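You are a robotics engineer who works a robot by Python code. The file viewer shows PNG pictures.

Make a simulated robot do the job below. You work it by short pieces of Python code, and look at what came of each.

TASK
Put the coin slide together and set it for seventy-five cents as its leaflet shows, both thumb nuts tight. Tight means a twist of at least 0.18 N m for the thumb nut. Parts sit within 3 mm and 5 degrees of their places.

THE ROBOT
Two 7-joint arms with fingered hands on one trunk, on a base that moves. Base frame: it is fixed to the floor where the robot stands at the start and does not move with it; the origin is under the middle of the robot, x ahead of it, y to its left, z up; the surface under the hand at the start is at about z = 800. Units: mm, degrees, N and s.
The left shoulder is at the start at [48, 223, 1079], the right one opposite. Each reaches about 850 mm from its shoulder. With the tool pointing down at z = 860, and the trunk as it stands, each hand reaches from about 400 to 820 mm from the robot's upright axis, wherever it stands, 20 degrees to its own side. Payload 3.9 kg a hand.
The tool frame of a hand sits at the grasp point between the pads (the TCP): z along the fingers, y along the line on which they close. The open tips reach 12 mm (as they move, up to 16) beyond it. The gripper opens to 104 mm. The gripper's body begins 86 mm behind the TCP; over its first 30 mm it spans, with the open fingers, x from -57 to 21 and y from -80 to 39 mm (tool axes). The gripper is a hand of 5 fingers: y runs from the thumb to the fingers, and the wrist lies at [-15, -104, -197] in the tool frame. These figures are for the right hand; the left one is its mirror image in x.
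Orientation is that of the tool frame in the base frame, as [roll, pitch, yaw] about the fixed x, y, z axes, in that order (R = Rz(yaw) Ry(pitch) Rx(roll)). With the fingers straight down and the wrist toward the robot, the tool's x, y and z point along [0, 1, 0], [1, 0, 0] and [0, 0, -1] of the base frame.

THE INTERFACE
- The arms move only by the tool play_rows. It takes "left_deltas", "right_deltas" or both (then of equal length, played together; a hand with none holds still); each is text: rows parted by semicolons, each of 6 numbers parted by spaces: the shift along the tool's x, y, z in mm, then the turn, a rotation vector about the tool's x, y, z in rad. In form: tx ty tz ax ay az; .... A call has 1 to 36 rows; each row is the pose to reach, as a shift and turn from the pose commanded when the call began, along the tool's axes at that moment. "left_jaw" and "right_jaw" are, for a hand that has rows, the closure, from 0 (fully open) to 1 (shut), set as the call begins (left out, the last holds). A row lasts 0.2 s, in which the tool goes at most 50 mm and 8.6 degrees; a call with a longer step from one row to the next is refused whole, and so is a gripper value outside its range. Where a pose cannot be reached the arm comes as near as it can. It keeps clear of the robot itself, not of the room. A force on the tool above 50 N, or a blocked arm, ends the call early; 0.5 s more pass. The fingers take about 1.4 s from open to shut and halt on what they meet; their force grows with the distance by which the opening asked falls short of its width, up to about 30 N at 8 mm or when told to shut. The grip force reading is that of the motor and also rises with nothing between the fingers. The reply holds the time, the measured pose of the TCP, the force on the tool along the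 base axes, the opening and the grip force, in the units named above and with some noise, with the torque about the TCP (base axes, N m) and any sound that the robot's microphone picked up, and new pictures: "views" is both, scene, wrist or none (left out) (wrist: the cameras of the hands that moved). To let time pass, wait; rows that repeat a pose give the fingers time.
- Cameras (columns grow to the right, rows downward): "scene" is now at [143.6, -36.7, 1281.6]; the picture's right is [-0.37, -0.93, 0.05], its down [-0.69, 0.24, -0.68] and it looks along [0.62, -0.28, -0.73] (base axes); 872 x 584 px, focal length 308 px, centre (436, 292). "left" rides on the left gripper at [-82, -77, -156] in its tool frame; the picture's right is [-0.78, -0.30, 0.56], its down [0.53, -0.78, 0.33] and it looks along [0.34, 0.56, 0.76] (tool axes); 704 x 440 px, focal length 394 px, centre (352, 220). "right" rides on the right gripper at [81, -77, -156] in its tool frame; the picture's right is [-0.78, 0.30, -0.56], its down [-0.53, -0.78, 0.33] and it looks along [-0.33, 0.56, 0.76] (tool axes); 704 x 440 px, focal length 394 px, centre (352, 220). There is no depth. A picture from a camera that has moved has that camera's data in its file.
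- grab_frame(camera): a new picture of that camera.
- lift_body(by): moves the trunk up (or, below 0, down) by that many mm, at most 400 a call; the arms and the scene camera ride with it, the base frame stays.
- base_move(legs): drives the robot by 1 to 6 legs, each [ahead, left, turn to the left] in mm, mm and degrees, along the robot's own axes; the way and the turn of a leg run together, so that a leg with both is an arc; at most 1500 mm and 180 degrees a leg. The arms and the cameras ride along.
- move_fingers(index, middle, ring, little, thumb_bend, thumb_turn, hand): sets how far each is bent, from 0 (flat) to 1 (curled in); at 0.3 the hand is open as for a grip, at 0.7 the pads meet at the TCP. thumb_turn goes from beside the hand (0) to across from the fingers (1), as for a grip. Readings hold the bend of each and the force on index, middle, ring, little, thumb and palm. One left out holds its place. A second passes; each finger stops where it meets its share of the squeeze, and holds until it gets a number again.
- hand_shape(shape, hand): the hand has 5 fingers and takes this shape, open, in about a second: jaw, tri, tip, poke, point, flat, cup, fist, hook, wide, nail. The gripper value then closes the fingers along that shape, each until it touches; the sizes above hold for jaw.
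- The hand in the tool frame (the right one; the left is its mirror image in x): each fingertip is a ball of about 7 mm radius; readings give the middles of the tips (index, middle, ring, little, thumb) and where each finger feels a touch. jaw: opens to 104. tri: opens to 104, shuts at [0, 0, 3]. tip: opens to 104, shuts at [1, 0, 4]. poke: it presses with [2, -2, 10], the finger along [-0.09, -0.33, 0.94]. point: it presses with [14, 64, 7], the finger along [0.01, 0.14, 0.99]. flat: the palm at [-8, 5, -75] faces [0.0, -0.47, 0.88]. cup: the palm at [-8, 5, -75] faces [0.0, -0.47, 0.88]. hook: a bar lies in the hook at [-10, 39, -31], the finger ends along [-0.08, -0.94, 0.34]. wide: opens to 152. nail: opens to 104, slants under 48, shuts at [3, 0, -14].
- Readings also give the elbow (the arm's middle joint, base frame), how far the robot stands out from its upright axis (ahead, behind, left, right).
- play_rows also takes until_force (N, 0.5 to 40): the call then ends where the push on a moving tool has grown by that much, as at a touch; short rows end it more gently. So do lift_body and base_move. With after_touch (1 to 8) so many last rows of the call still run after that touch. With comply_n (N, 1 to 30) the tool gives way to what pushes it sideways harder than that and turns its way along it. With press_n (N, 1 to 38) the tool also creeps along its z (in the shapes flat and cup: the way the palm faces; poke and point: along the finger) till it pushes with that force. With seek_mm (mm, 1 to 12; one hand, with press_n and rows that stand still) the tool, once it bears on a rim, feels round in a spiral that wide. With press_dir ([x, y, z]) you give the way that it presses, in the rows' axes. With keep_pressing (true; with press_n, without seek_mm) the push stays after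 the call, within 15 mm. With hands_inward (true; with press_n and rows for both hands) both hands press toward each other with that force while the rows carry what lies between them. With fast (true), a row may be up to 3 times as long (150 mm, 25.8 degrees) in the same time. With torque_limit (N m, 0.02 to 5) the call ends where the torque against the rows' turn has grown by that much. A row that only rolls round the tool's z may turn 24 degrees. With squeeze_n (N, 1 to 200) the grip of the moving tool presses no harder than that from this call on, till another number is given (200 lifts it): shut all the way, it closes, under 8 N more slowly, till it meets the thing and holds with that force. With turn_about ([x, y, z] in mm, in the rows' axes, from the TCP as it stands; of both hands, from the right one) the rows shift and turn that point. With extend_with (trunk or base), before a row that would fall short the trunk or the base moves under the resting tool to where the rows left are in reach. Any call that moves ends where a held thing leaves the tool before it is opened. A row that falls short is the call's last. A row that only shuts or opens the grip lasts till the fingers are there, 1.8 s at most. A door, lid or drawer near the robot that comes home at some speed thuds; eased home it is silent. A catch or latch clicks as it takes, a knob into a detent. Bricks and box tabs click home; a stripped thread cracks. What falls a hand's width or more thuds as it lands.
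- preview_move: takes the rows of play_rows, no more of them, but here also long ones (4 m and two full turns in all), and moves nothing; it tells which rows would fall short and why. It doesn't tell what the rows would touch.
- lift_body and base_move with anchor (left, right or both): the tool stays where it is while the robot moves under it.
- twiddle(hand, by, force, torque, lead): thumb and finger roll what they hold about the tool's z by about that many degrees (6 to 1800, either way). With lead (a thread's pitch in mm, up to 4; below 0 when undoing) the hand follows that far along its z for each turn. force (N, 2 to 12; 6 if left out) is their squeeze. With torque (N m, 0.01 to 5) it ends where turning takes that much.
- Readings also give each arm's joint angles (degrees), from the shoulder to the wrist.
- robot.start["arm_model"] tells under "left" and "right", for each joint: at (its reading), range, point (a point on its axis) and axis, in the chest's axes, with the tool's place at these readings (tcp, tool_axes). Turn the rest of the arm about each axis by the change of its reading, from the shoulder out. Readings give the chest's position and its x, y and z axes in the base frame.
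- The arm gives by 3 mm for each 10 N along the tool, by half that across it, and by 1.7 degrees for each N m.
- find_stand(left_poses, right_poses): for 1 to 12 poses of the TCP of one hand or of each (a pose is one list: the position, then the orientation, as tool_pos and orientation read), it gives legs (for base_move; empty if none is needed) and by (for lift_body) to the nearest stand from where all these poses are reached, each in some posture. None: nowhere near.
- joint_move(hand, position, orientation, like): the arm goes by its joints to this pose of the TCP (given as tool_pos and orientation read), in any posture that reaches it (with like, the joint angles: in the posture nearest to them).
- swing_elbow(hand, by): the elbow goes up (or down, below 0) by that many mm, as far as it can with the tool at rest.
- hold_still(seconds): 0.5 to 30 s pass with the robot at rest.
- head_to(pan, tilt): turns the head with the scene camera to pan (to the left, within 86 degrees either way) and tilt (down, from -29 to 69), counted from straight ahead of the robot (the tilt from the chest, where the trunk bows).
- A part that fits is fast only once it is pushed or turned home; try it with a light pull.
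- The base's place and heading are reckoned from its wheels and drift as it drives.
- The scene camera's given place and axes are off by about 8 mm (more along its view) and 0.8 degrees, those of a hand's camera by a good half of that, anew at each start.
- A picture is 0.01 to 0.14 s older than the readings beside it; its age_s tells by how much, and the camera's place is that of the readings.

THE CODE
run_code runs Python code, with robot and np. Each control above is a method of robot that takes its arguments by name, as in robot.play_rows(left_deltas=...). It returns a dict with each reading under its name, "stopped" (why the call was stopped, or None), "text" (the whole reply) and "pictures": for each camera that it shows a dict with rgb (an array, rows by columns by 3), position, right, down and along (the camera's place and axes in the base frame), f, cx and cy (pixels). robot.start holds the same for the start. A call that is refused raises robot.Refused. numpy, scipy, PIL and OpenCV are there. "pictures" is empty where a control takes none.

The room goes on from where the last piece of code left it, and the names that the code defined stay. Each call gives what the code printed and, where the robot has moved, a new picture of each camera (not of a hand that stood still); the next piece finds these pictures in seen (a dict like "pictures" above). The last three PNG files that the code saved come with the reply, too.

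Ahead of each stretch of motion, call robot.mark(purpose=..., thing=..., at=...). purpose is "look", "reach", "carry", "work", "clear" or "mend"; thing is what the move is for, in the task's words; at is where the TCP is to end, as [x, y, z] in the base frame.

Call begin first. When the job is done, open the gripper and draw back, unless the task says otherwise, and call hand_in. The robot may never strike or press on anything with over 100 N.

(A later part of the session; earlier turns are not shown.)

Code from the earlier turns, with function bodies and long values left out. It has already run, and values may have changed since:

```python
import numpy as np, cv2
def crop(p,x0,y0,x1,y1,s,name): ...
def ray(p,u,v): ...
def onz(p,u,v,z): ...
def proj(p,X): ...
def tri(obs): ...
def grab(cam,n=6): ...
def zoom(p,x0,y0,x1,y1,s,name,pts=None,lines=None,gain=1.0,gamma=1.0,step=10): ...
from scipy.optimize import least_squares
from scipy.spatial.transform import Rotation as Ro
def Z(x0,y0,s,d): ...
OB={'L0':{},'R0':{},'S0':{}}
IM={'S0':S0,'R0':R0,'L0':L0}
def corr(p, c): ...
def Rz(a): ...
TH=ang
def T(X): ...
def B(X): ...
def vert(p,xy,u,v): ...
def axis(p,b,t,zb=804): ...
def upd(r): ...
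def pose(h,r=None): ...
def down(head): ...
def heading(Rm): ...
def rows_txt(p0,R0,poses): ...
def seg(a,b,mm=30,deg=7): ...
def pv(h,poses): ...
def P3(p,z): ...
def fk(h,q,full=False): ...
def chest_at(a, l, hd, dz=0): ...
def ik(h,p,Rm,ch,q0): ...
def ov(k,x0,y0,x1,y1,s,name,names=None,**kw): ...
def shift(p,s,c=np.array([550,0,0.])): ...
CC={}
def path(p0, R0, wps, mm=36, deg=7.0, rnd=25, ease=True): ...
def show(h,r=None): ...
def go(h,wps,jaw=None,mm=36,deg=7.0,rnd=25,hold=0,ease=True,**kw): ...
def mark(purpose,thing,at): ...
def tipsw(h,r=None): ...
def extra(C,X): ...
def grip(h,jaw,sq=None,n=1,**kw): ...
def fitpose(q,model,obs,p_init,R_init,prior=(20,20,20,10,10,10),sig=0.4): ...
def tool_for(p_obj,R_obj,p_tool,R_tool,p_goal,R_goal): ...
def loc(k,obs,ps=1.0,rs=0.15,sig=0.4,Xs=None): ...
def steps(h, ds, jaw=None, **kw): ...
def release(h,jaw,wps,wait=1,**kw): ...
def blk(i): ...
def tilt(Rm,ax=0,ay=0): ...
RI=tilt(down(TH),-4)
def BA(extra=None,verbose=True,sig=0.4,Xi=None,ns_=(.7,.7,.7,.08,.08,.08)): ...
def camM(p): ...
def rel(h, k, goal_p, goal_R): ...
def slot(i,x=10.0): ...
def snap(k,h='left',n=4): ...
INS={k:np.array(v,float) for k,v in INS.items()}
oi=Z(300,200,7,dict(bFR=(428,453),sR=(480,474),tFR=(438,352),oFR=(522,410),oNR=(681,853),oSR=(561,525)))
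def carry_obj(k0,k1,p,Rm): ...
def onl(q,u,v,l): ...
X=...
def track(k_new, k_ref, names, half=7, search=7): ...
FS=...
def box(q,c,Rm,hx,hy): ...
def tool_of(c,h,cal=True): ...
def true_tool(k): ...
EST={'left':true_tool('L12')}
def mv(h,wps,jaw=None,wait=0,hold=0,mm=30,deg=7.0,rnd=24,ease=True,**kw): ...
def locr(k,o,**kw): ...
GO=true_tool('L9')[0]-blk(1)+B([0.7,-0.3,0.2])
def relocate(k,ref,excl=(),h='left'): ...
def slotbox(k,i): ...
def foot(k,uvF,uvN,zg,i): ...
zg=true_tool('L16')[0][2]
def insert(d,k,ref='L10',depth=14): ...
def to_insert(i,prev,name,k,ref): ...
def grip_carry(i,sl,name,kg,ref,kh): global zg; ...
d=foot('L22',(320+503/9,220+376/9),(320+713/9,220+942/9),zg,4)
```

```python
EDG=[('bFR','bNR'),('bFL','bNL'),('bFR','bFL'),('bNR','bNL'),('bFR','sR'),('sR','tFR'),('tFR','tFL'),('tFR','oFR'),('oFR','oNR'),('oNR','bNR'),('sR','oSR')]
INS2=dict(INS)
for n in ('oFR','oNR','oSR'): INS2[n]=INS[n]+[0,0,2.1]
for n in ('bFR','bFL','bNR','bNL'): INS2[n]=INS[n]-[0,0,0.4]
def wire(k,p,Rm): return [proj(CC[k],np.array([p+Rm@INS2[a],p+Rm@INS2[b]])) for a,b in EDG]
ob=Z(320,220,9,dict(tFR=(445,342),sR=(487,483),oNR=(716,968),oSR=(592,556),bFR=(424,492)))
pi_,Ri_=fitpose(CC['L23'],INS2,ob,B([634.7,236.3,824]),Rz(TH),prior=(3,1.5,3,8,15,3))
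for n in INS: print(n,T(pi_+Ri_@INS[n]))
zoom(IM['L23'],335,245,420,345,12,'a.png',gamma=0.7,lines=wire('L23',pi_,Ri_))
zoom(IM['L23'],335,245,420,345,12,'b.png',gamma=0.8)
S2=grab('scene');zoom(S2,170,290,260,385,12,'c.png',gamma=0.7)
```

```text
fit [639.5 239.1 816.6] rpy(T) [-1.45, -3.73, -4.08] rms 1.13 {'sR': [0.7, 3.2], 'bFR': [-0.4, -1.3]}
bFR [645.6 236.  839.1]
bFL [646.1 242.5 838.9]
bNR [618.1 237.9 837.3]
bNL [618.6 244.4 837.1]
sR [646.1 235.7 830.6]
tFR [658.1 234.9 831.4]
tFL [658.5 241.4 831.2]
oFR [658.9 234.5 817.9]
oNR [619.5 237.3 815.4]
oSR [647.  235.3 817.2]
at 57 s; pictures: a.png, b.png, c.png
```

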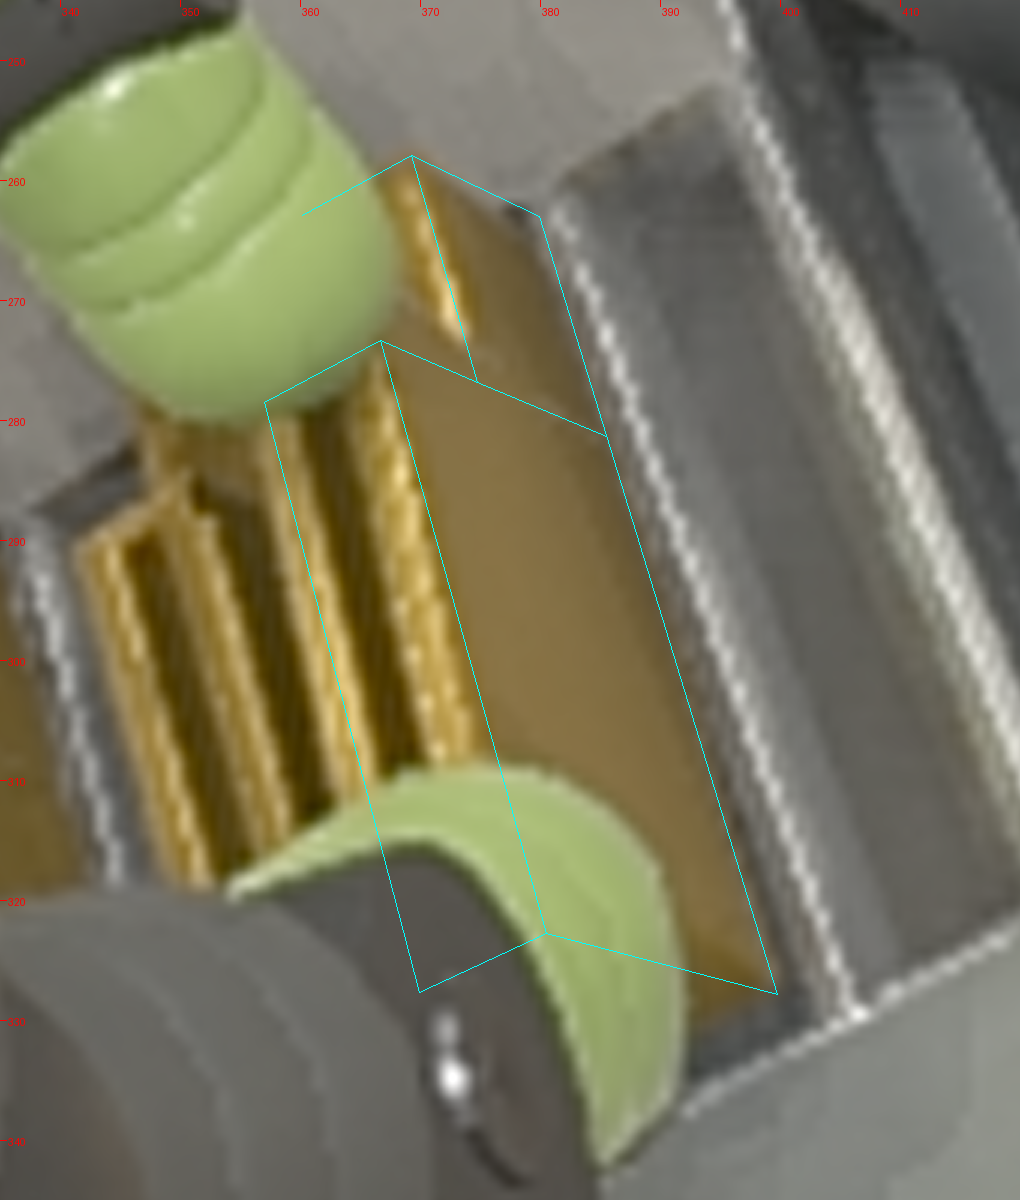

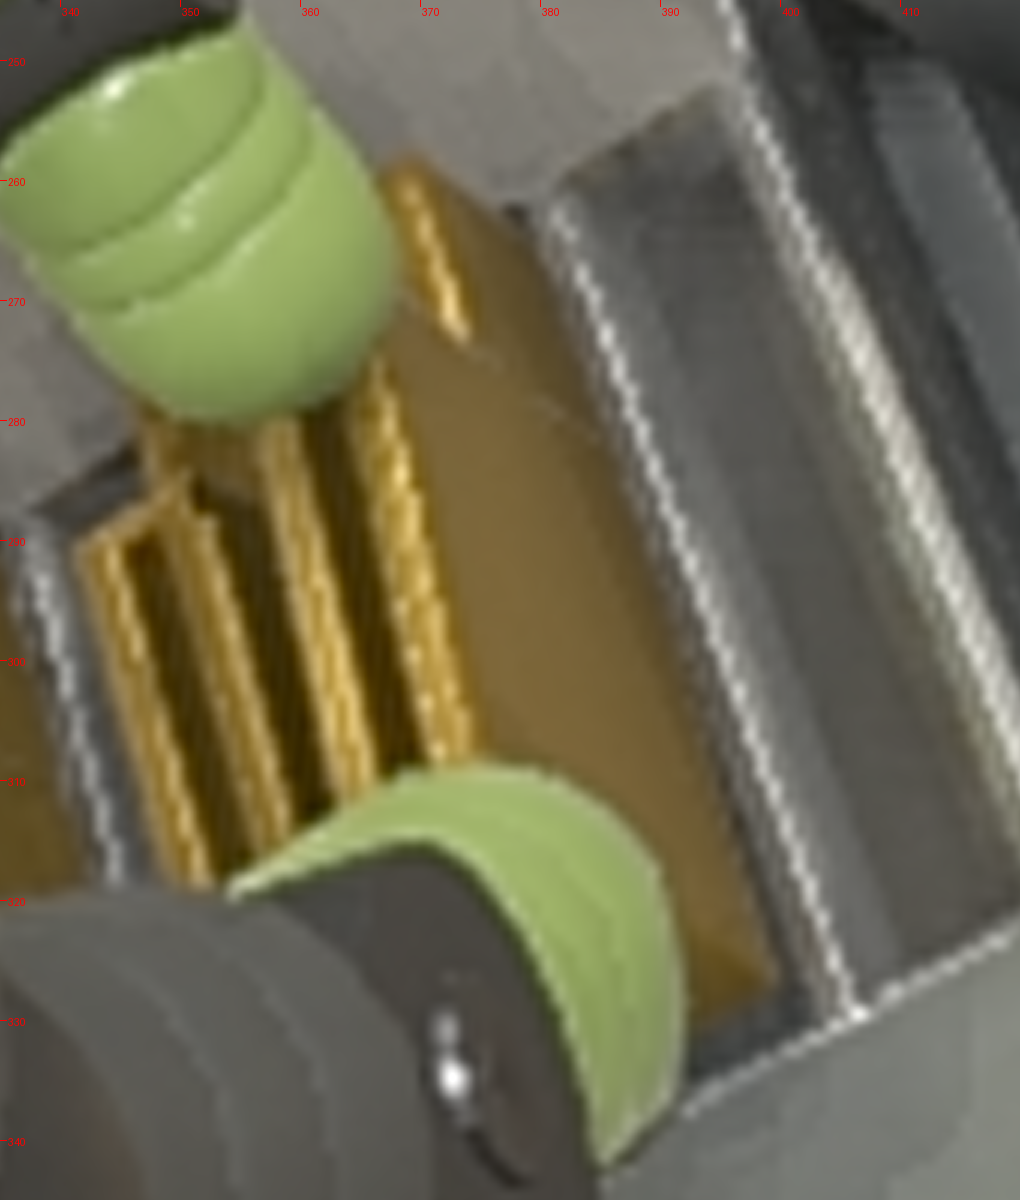

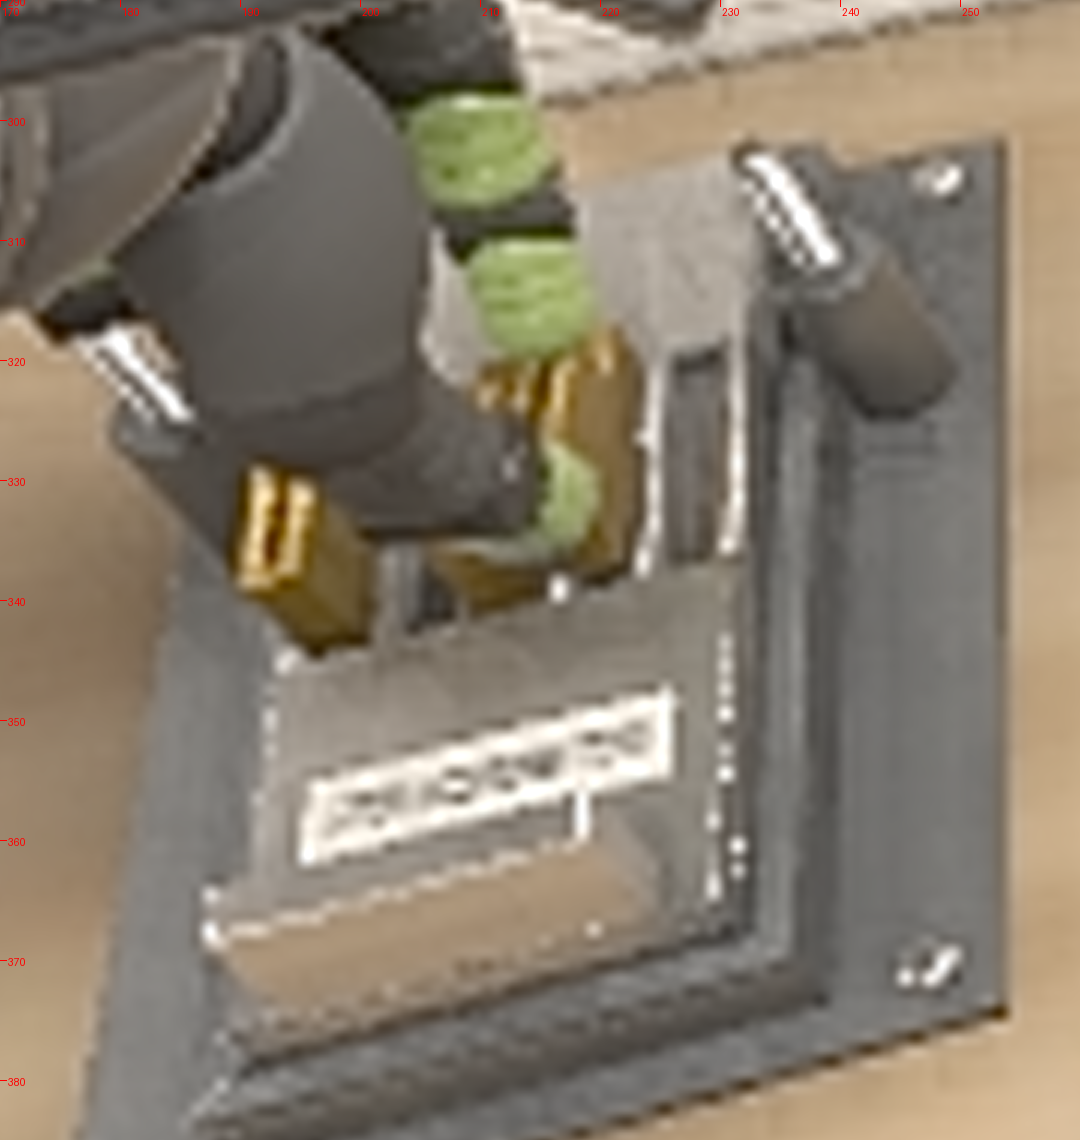

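```python
ob=Z(335,245,12,dict(tFR=(416,158),sR=(474,342),oNR=(780,985),oSR=(600,437),bFR=(385,322)))
ob.pop('bFR');ob.pop('oSR')
ns=list(ob);M=np.array([INS2[n] for n in ns]);U=np.array([ob[n] for n in ns])
edge_px=np.array([[335+487/12,245+755/12],[335+400/12,245+400/12]])
def pr(x): return B(x[:3]),Rz(TH)@Ro.from_euler('xyz',x[3:],degrees=True).as_matrix()
def f(x):
    p,Rm=pr(x);a,b=proj(CC['L23'],np.array([p+Rm@INS2['bFR'],p+Rm@INS2['bNR']]));n=np.array([(b-a)[1],-(b-a)[0]]);n/=np.linalg.norm(n)
    lo=min((p+Rm@INS['oFR'])[2],(p+Rm@INS['oNR'])[2])
    return np.r_[((proj(CC['L23'],p+M@Rm.T)-U)/0.5).ravel(),(edge_px-a)@n/0.7,(x[1]-236.3)/0.8,x[3]/4,x[5]/1.5,(lo-821.3)/0.7]
s=least_squares(f,[634,236.3,825,0,11,0]);print(s.x,s.fun);pi_,Ri_=pr(s.x)
for n in INS: print(n,T(pi_+Ri_@INS[n]))
print([T(onz(CC['L23'],*ob['oNR'],z)) for z in (826.4,828,830,832)])
zoom(IM['L23'],335,245,420,345,12,'a.png',gamma=0.7,lines=wire('L23',pi_,Ri_))
```

```text
[634.2 235.8 824.2  -0.8   8.3   1. ] [ 0.3 -1.1  0.   1.9 -0.6 -0.7 -0.4  0.2 -0.7 -0.2  0.6  0.1]
bFR [645.2 233.  844.9]
bFL [645.1 239.5 844.8]
bNR [617.9 232.5 848.8]
bNL [617.7 239.  848.8]
sR [644.  232.9 836.4]
tFR [655.8 233.1 834.7]
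tFL [655.7 239.6 834.6]
oFR [653.9 232.8 821.4]
oNR [614.7 232.2 827.1]
oSR [642.  232.6 823.1]
[array([615.9, 233.3, 826.4]), array([615.3, 232.6, 828. ]), array([614.4, 231.8, 830. ]), array([613.6, 230.9, 832. ])]
at 57 s; pictures: a.png
```

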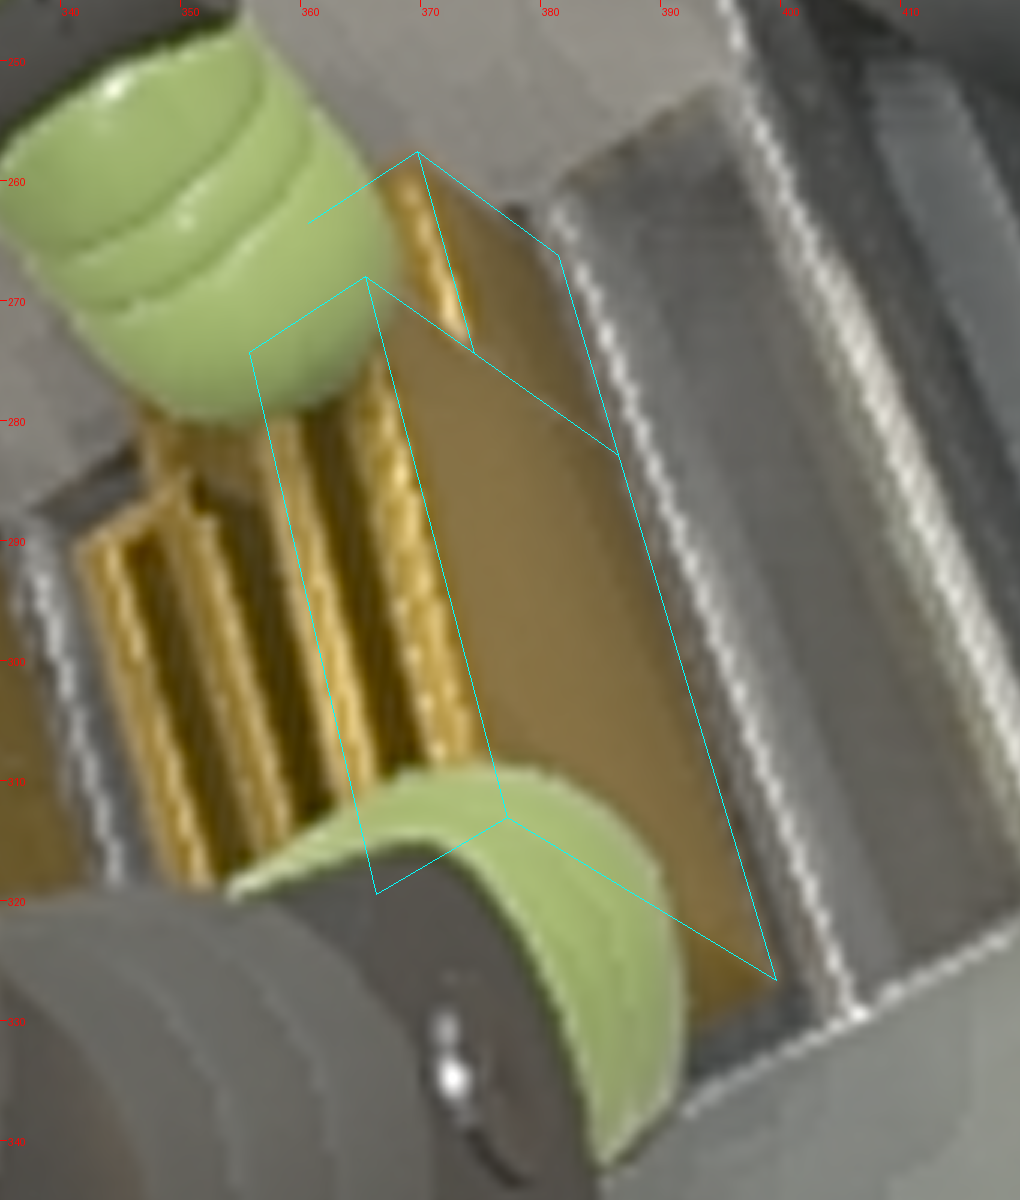

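```python
mark('mend','brass insert 3',EST['left'][0]+B([0,1,0]))
r=steps('left',[(0,1.1,0)])
r=grip('left',0.63)
snap('L24');o=track('L24','L10',FS);locr('L24',o);EST['left']=true_tool('L24');print(T(EST['left'][0]))
zoom(IM['L24'],320,230,440,350,9,'a.png',gamma=0.7,lines=wire('L24',B([634.5,236.3,821.4]),Rz(TH))+wire('L24',B([634.5,247.2,821.4]),Rz(TH)))
zoom(IM['L24'],320,230,440,350,9,'b.png',gamma=0.7)
```

```text
t 57.7 stopped None | T [630.5 236.1 852.4] head -0.09 rp [175.7, 0.3] F [-1.3 -1.1  3.5] Tq [-0.02, -0.07, -0.02] w 20.9 gf 8.2
   ff [8.9, 0.0, 0.0, 0.0, 6.3, 0.0] bend [0.65, 1.0, 1.0, 1.0, 0.62, 1.0] tips [[-0.4, 14.1, 3.8], [9.4, -2.7, -58.5], [25.8, -4.5, -65.7], [36.5, -5.7, -69.7], [0.4, -17.1, 3.7]] q [85.0, 47.9, -81.4, 109.3, 45.0, -72.5, 65.9]
    ['left_touch: [[0.9, 13.9, 9.5], -, -, -, [0.3, -13.1, 5.0]]', "left joints allow a turn about the tool's z of: [200.0, -130.0]"]
t 59.4 stopped None | T [629.8 237.5 850.8] head 0.09 rp [176.0, 0.1] F [0.4 0.5 0.4] Tq [-0.0, 0.03, -0.01] w 38.8 gf 0.0
   ff [0.0, 0.1, 0.1, 0.1, 0.1, 0.0] bend [0.54, 0.93, 0.96, 0.96, 0.55, 1.0] tips [[0.7, 26.7, 4.7], [9.0, -3.9, -47.6], [25.1, -7.5, -55.1], [36.1, -7.7, -61.6], [0.1, -26.8, 3.4]] q [84.9, 48.0, -81.5, 109.3, 45.1, -72.6, 65.9]
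    ['left_mean force: [-0.46, -0.26, 1.12]', 'right_mean force: [-0.23, -0.01, -0.04]', "left joints allow a turn about the tool's z of: [200.0, -130.0]"]
loc L24 [0.31, -0.09, 0.3, -0.04, 0.04, -0.28] rms 0.54 {'F45': [0.4, 1.9]}
loc L24 [0.31, -0.15, 0.18, -0.04, 0.03, -0.28] rms 0.3 {}
[630.3 238.5 849.2]
at 59 s; pictures: scene, left, a.png, b.png
```

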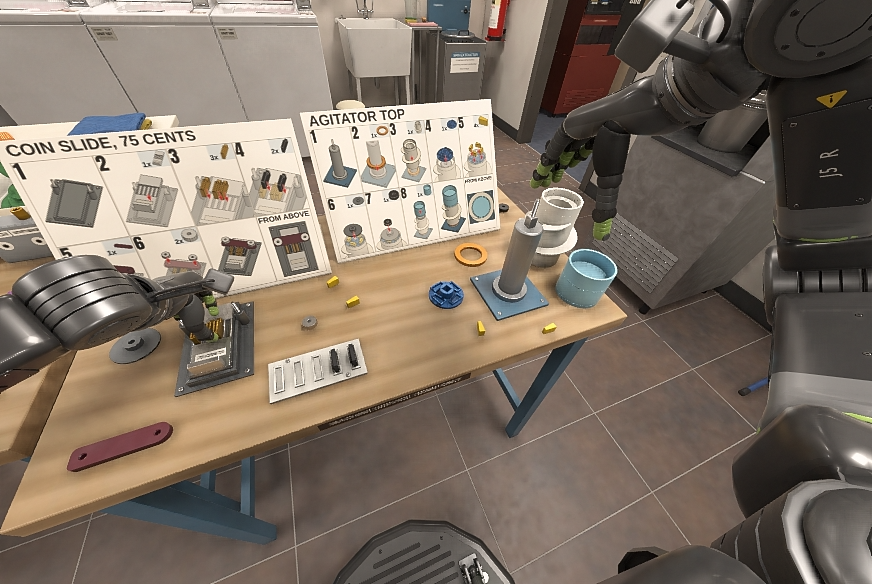

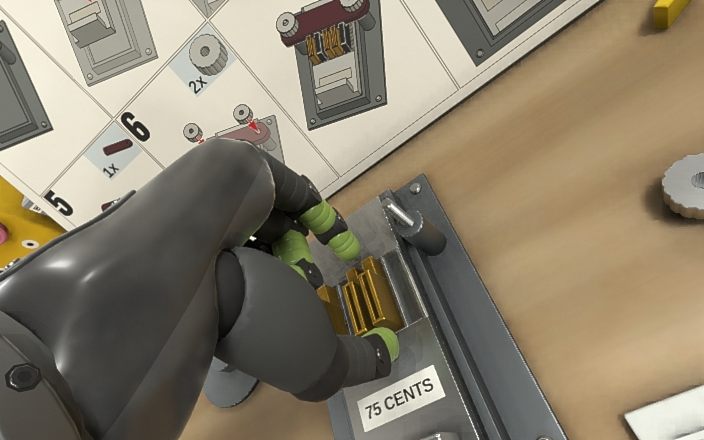

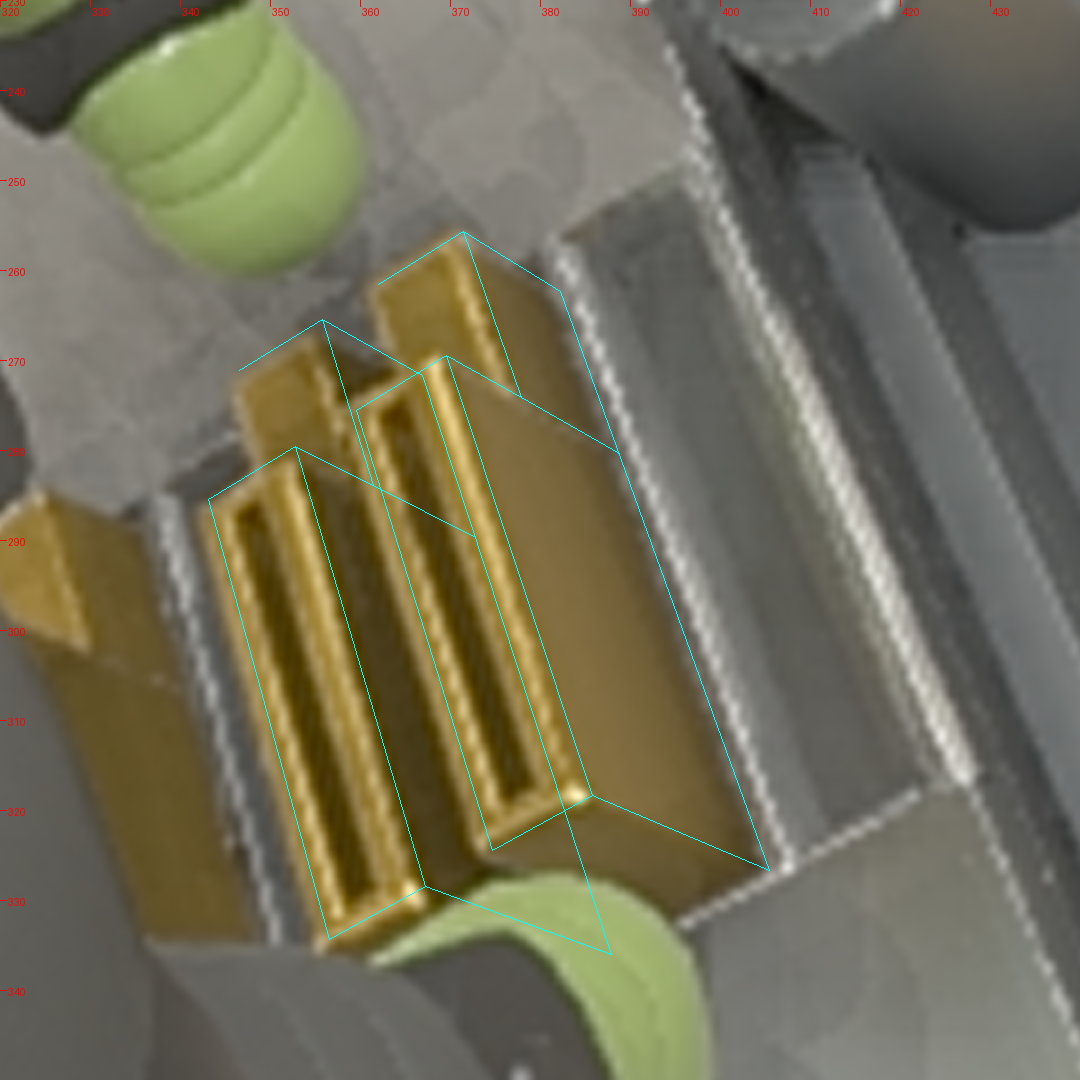

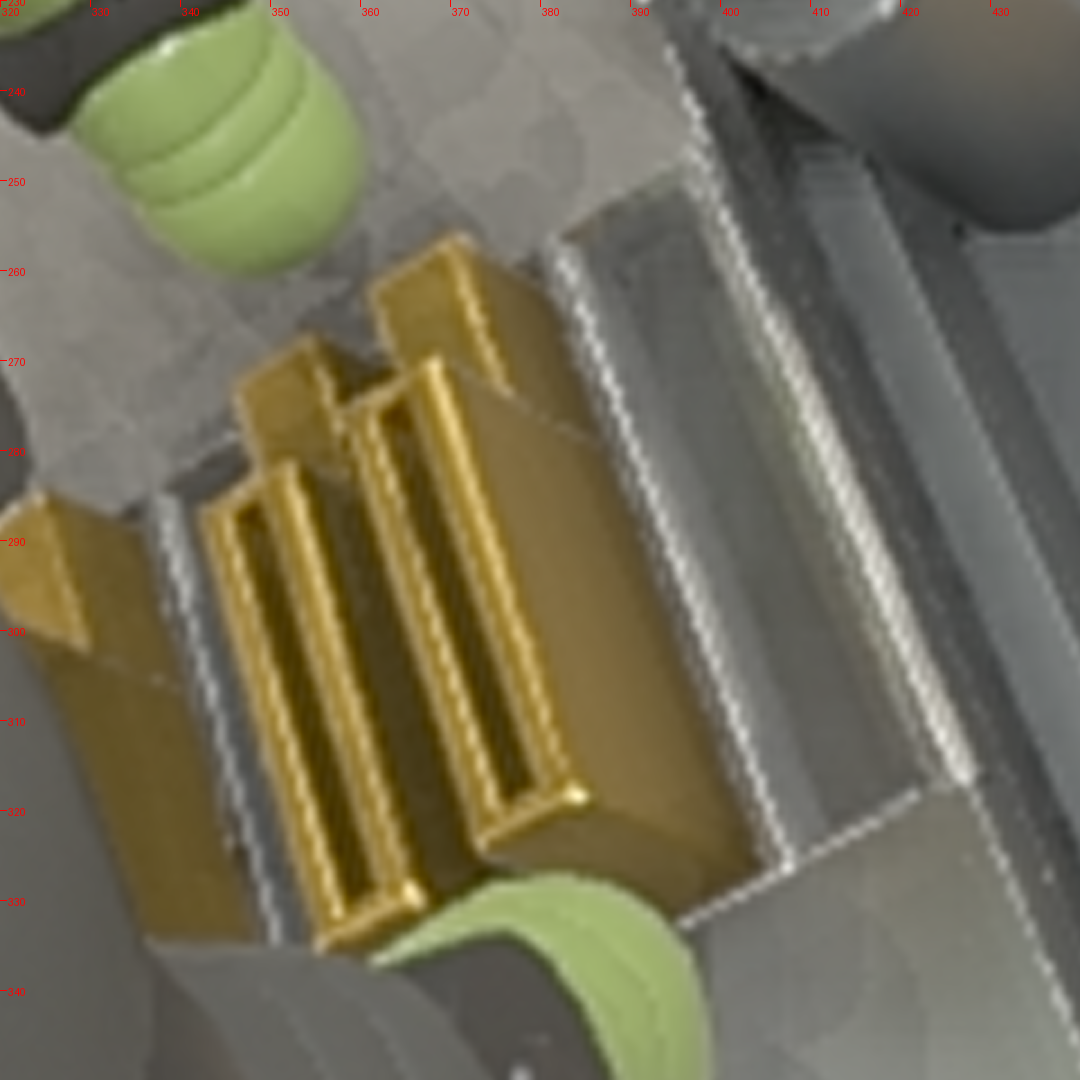

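```python
i=4;gp=blk(i)+GO;p0,R0_=EST['left']
mark('reach','black blank 1',gp)
mv('left',[(P3(p0,882),RI),(P3(gp,872),RI),(gp+[0,0,12],RI)])
o=relocate('L25','L19',excl=('b3','t3'));OB['L25']=o;print(list(o));print('rel',T(EST['left'][0]-blk(i)))
zoom(IM['L25'],300,200,540,400,5.5,'a.png',gamma=0.7,pts=proj(CC['L25'],np.array([X[n] for n in X if n[:2] in('b4','t4','b5','t5') or n[0]=='h'])))
```

```text
t 61.8 stopped None | T [507.2  62.6 842.8] head -0.3 rp [176.0, 0.2] F [-0.5 -0.2  1. ] Tq [-0.02, -0.02, 0.03] w 38.8 gf 0.1
   ff [0.0, 0.0, 0.0, 0.0, 0.1, 0.0] bend [0.54, 0.93, 0.95, 0.96, 0.55, 1.0] tips [[0.7, 26.7, 4.7], [9.0, -3.9, -47.6], [25.1, -7.5, -55.1], [36.1, -7.7, -61.6], [0.1, -26.8, 3.4]] q [84.6, 22.0, -86.8, 122.6, 37.9, -99.8, 93.9]
    ["left joints allow a turn about the tool's z of: [250.0, -80.0]"]
loc L25 [-0.65, -0.0, -0.14, -0.04, -0.05, -0.17] rms 1.4 {'t4FR': [-1.1, 0.7], 'hNR': [-0.1, -1.2], 'b4NL': [-0.8, 3.8], 'b4FL': [0.6, -3.9]}
loc L25 [-0.79, 0.11, -0.46, -0.04, -0.05, -0.24] rms 1.05 {'hNR': [-0.1, -1.4], 'b4NL': [-0.7, 3.5]}
loc L25 [-0.49, -0.01, 0.23, -0.06, -0.07, -0.26] rms 0.54 {'t4FR': [-1.2, 0.7]}
['hFR', 'hs2', 't4FL', 't4FR', 't5FL', 't5FR', 'hNR', 'b4NL', 'b4FL']
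rel [-2.   1.9 14.5]
at 62 s; pictures: scene, left, a.png
```

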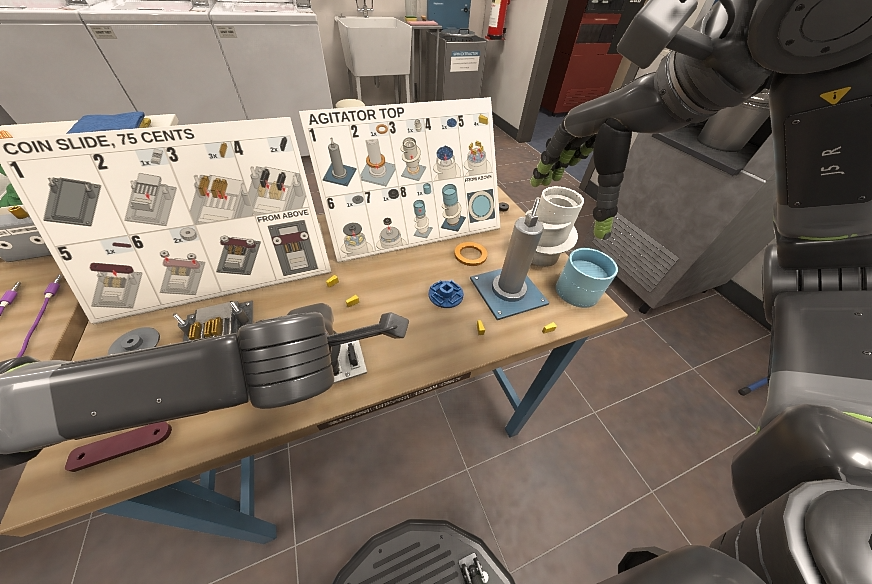

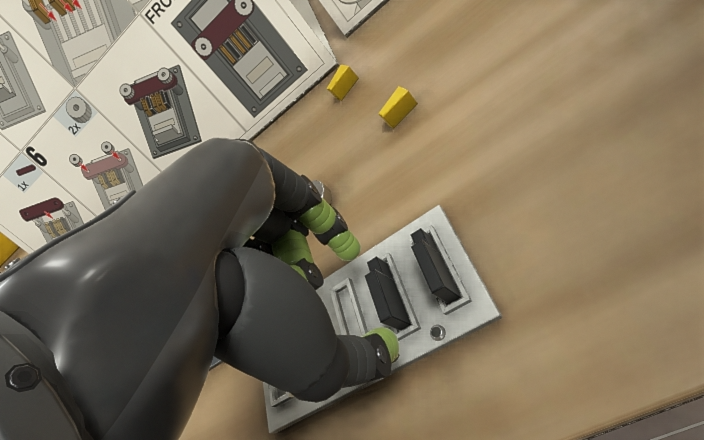

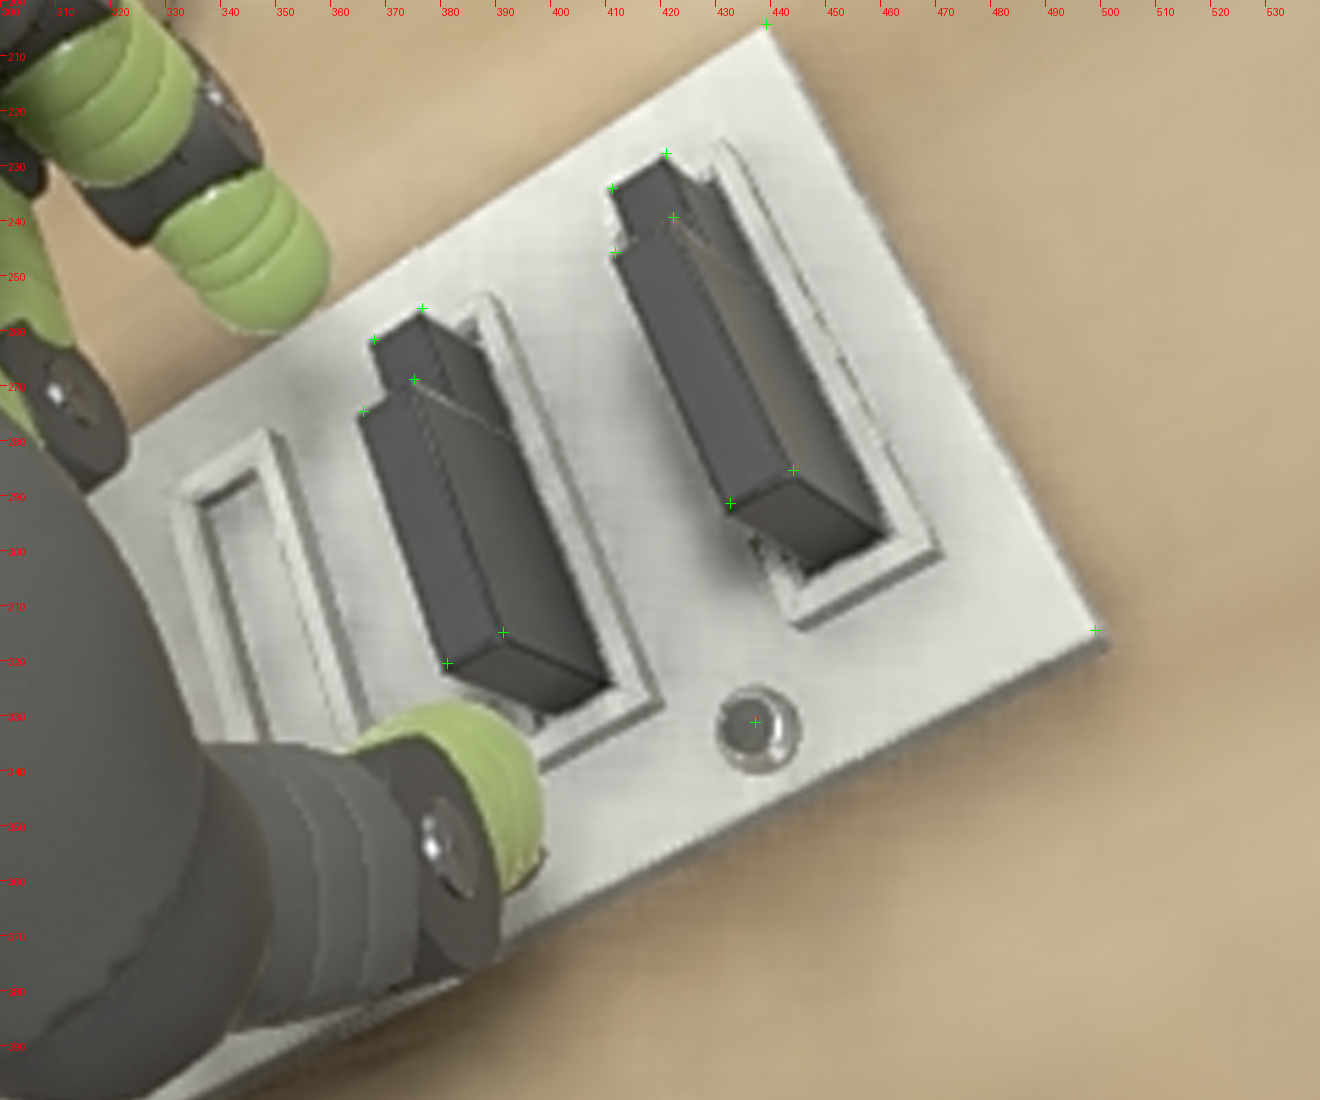

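```python
OB['L25']=Z(300,200,5.5,dict(hFR=(766,27),hNR=(1100,634),hs2=(755,725),t4FL=(370,343),t4FR=(422,311),b4FL=(357,416),b4NL=(446,671),b4NR=(507,638),t5FL=(609,191),t5FR=(665,156),b5FL=(611,257),b5NL=(727,513),b5NR=(794,475)))
locr('L25',OB['L25']);EST['left']=true_tool('L25');print('rel',T(EST['left'][0]-blk(4)))
r=mv('left',[(blk(4)+B([0.2,0.3,1.8]),RI)],mm=8)
snap('L26');o=track('L26','L25',['hFR','hNR','hs2','t4FR','b4FL','b4NL','b4NR','t5FL','t5FR','b5FL','b5NL','b5NR']);locr('L26',o);EST['left']=true_tool('L26');print('rel',T(EST['left'][0]-blk(4)))
zoom(IM['L26'],300,200,480,380,7,'a.png',gamma=0.7,pts=list(oi.values()))
```

```text
loc L25 [-0.21, -0.31, 1.27, -0.04, -0.03, -0.02] rms 0.37 {}
rel [-1.2  1.8 13.8]
t 62.7 stopped None | T [509.5  61.  831.4] head -0.44 rp [175.9, -0.4] F [0.  0.2 0.4] Tq [0.0, 0.02, 0.0] w 38.8 gf 0.1
   ff [0.1, 0.0, 0.1, 0.1, 0.1, 0.0] bend [0.54, 0.93, 0.95, 0.96, 0.55, 1.0] tips [[0.7, 26.7, 4.7], [9.0, -3.9, -47.6], [25.1, -7.5, -55.1], [36.1, -7.7, -61.6], [0.1, -26.8, 3.4]] q [83.6, 21.5, -88.0, 121.5, 36.1, -99.2, 93.9]
    ["left joints allow a turn about the tool's z of: [250.0, -80.0]"]
loc L26 [0.2, -0.28, 0.3, 0.01, 0.04, 0.04] rms 0.39 {}
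rel [ 0.1 -0.1  2.1]
at 63 s; pictures: scene, left, a.png
```

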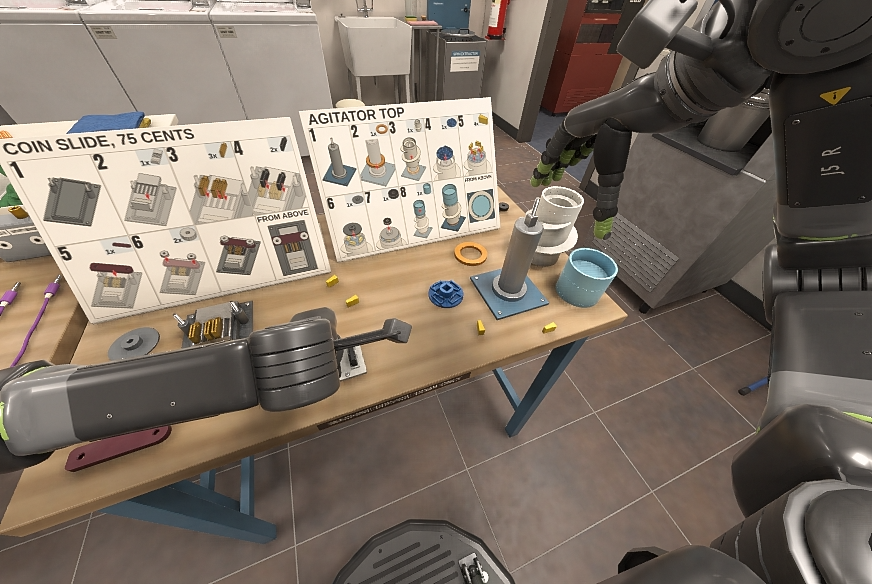

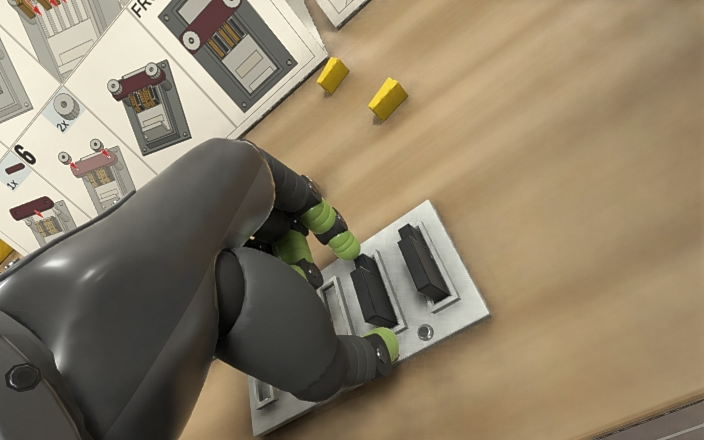

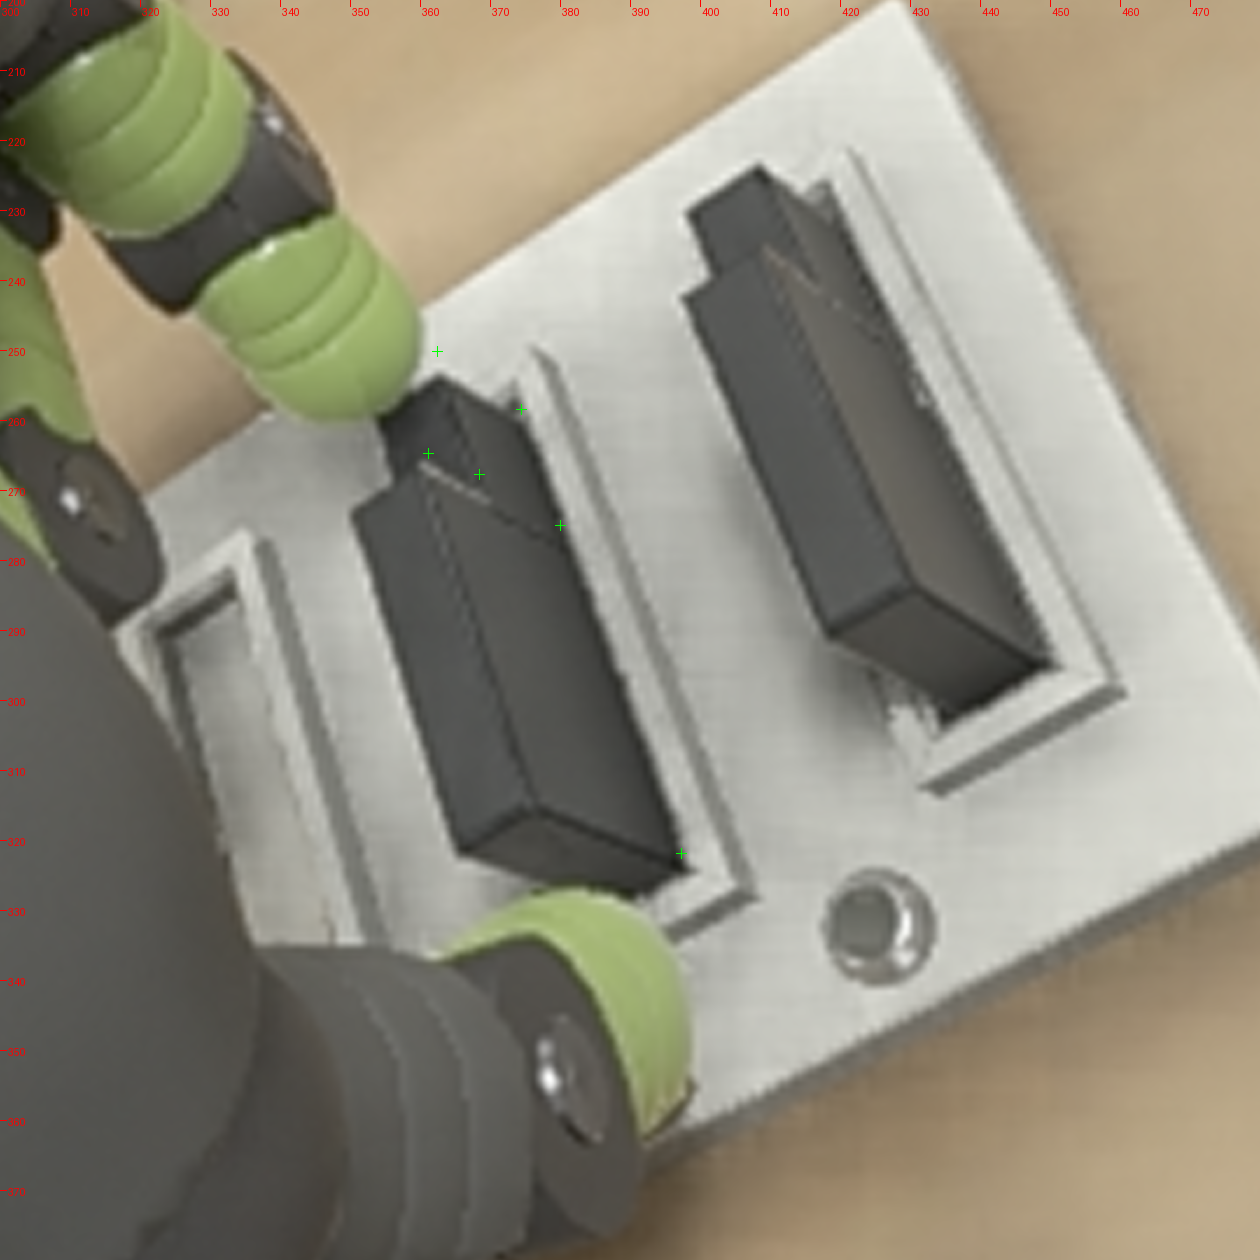

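```python
r=steps('left',[(0.4,0.6,-1.3)])
def grip_carry(i,sl,name,kg,ref,kh,zh=854):
    global zg
    r=grip('left',1.0,7)
    relocate(kg,ref,excl=('t%d'%i,'b%d'%i));zg=EST['left'][0][2];print('rel',T(EST['left'][0]-blk(i)))
    tp=np.array(r['left_fingertips']);gap=tp[0,1]-tp[4,1]
    zoom(IM[kg],320,220,450,350,9,'b.png',gamma=0.6)
    if not(36<gap<40.5 and r['left_finger forces'][0]>4 and r['left_finger forces'][4]>4):
        print('grip doubtful');return
    p0,R0_=EST['left'];tg=B([629.0,247.4+(3-sl)*10.9,zh])
    mark('carry',name,P3(tg,844.5))
    mv('left',[(P3(p0,878),RI),(P3(tg,890),RI),(tg,RI)],mm=28)
    snap(kh);o=track(kh,'L10',FS);locr(kh,o);EST['left']=true_tool(kh);print(list(o),T(EST['left'][0]))
    zoom(IM[kh],320,220,450,350,9,'a.png',gamma=0.6,lines=[slotbox(kh,sl)])
grip_carry(4,2,'black blank 1','L27','L25','L28',zh=868)
```

```text
t 63.2 stopped None | T [508.8  62.4 829.1] head -0.44 rp [175.9, -0.4] F [ 0.6 -0.8  0.6] Tq [-0.0, -0.02, -0.03] w 38.8 gf 0.0
   ff [0.0, 0.1, 0.0, 0.0, 0.0, 0.0] bend [0.54, 0.93, 0.95, 0.96, 0.55, 1.0] tips [[0.7, 26.7, 4.7], [9.0, -3.9, -47.6], [25.1, -7.5, -55.1], [36.1, -7.7, -61.6], [0.1, -26.8, 3.4]] q [83.4, 21.6, -88.2, 121.5, 35.8, -99.0, 93.9]
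    ["left joints allow a turn about the tool's z of: [250.0, -80.0]"]
t 65.1 stopped None | T [508.9  62.2 829.4] head -0.44 rp [175.8, -0.4] F [-0.7 -0.3  2.5] Tq [-0.01, -0.07, 0.0] w 23.7 gf 7.5
   ff [7.0, 0.0, 0.0, 0.0, 4.7, 0.1] bend [0.64, 1.0, 1.0, 1.0, 0.61, 1.0] tips [[-0.2, 15.8, 2.9], [9.2, -3.4, -57.3], [24.8, -6.2, -64.5], [38.0, -5.9, -68.8], [0.2, -16.4, 2.7]] q [83.4, 21.6, -88.2, 121.5, 35.7, -98.9, 93.9]
    ['left_mean force: [-0.14, -0.09, 1.16]', 'left_touch: [[-1.7, 15.3, 5.3], -, -, -, [0.0, -13.7, 1.7]]', 'right_mean force: [-0.13, 0.06, 0.25]', "left joints allow a turn about the tool's z of: [250.0, -80.0]"]
loc L27 [-0.18, -0.96, -0.08, 0.08, -0.01, 0.03] rms 0.37 {}
rel [ 0.7  0.  -0.1]
grip doubtful
at 65 s; pictures: scene, left, b.png
```

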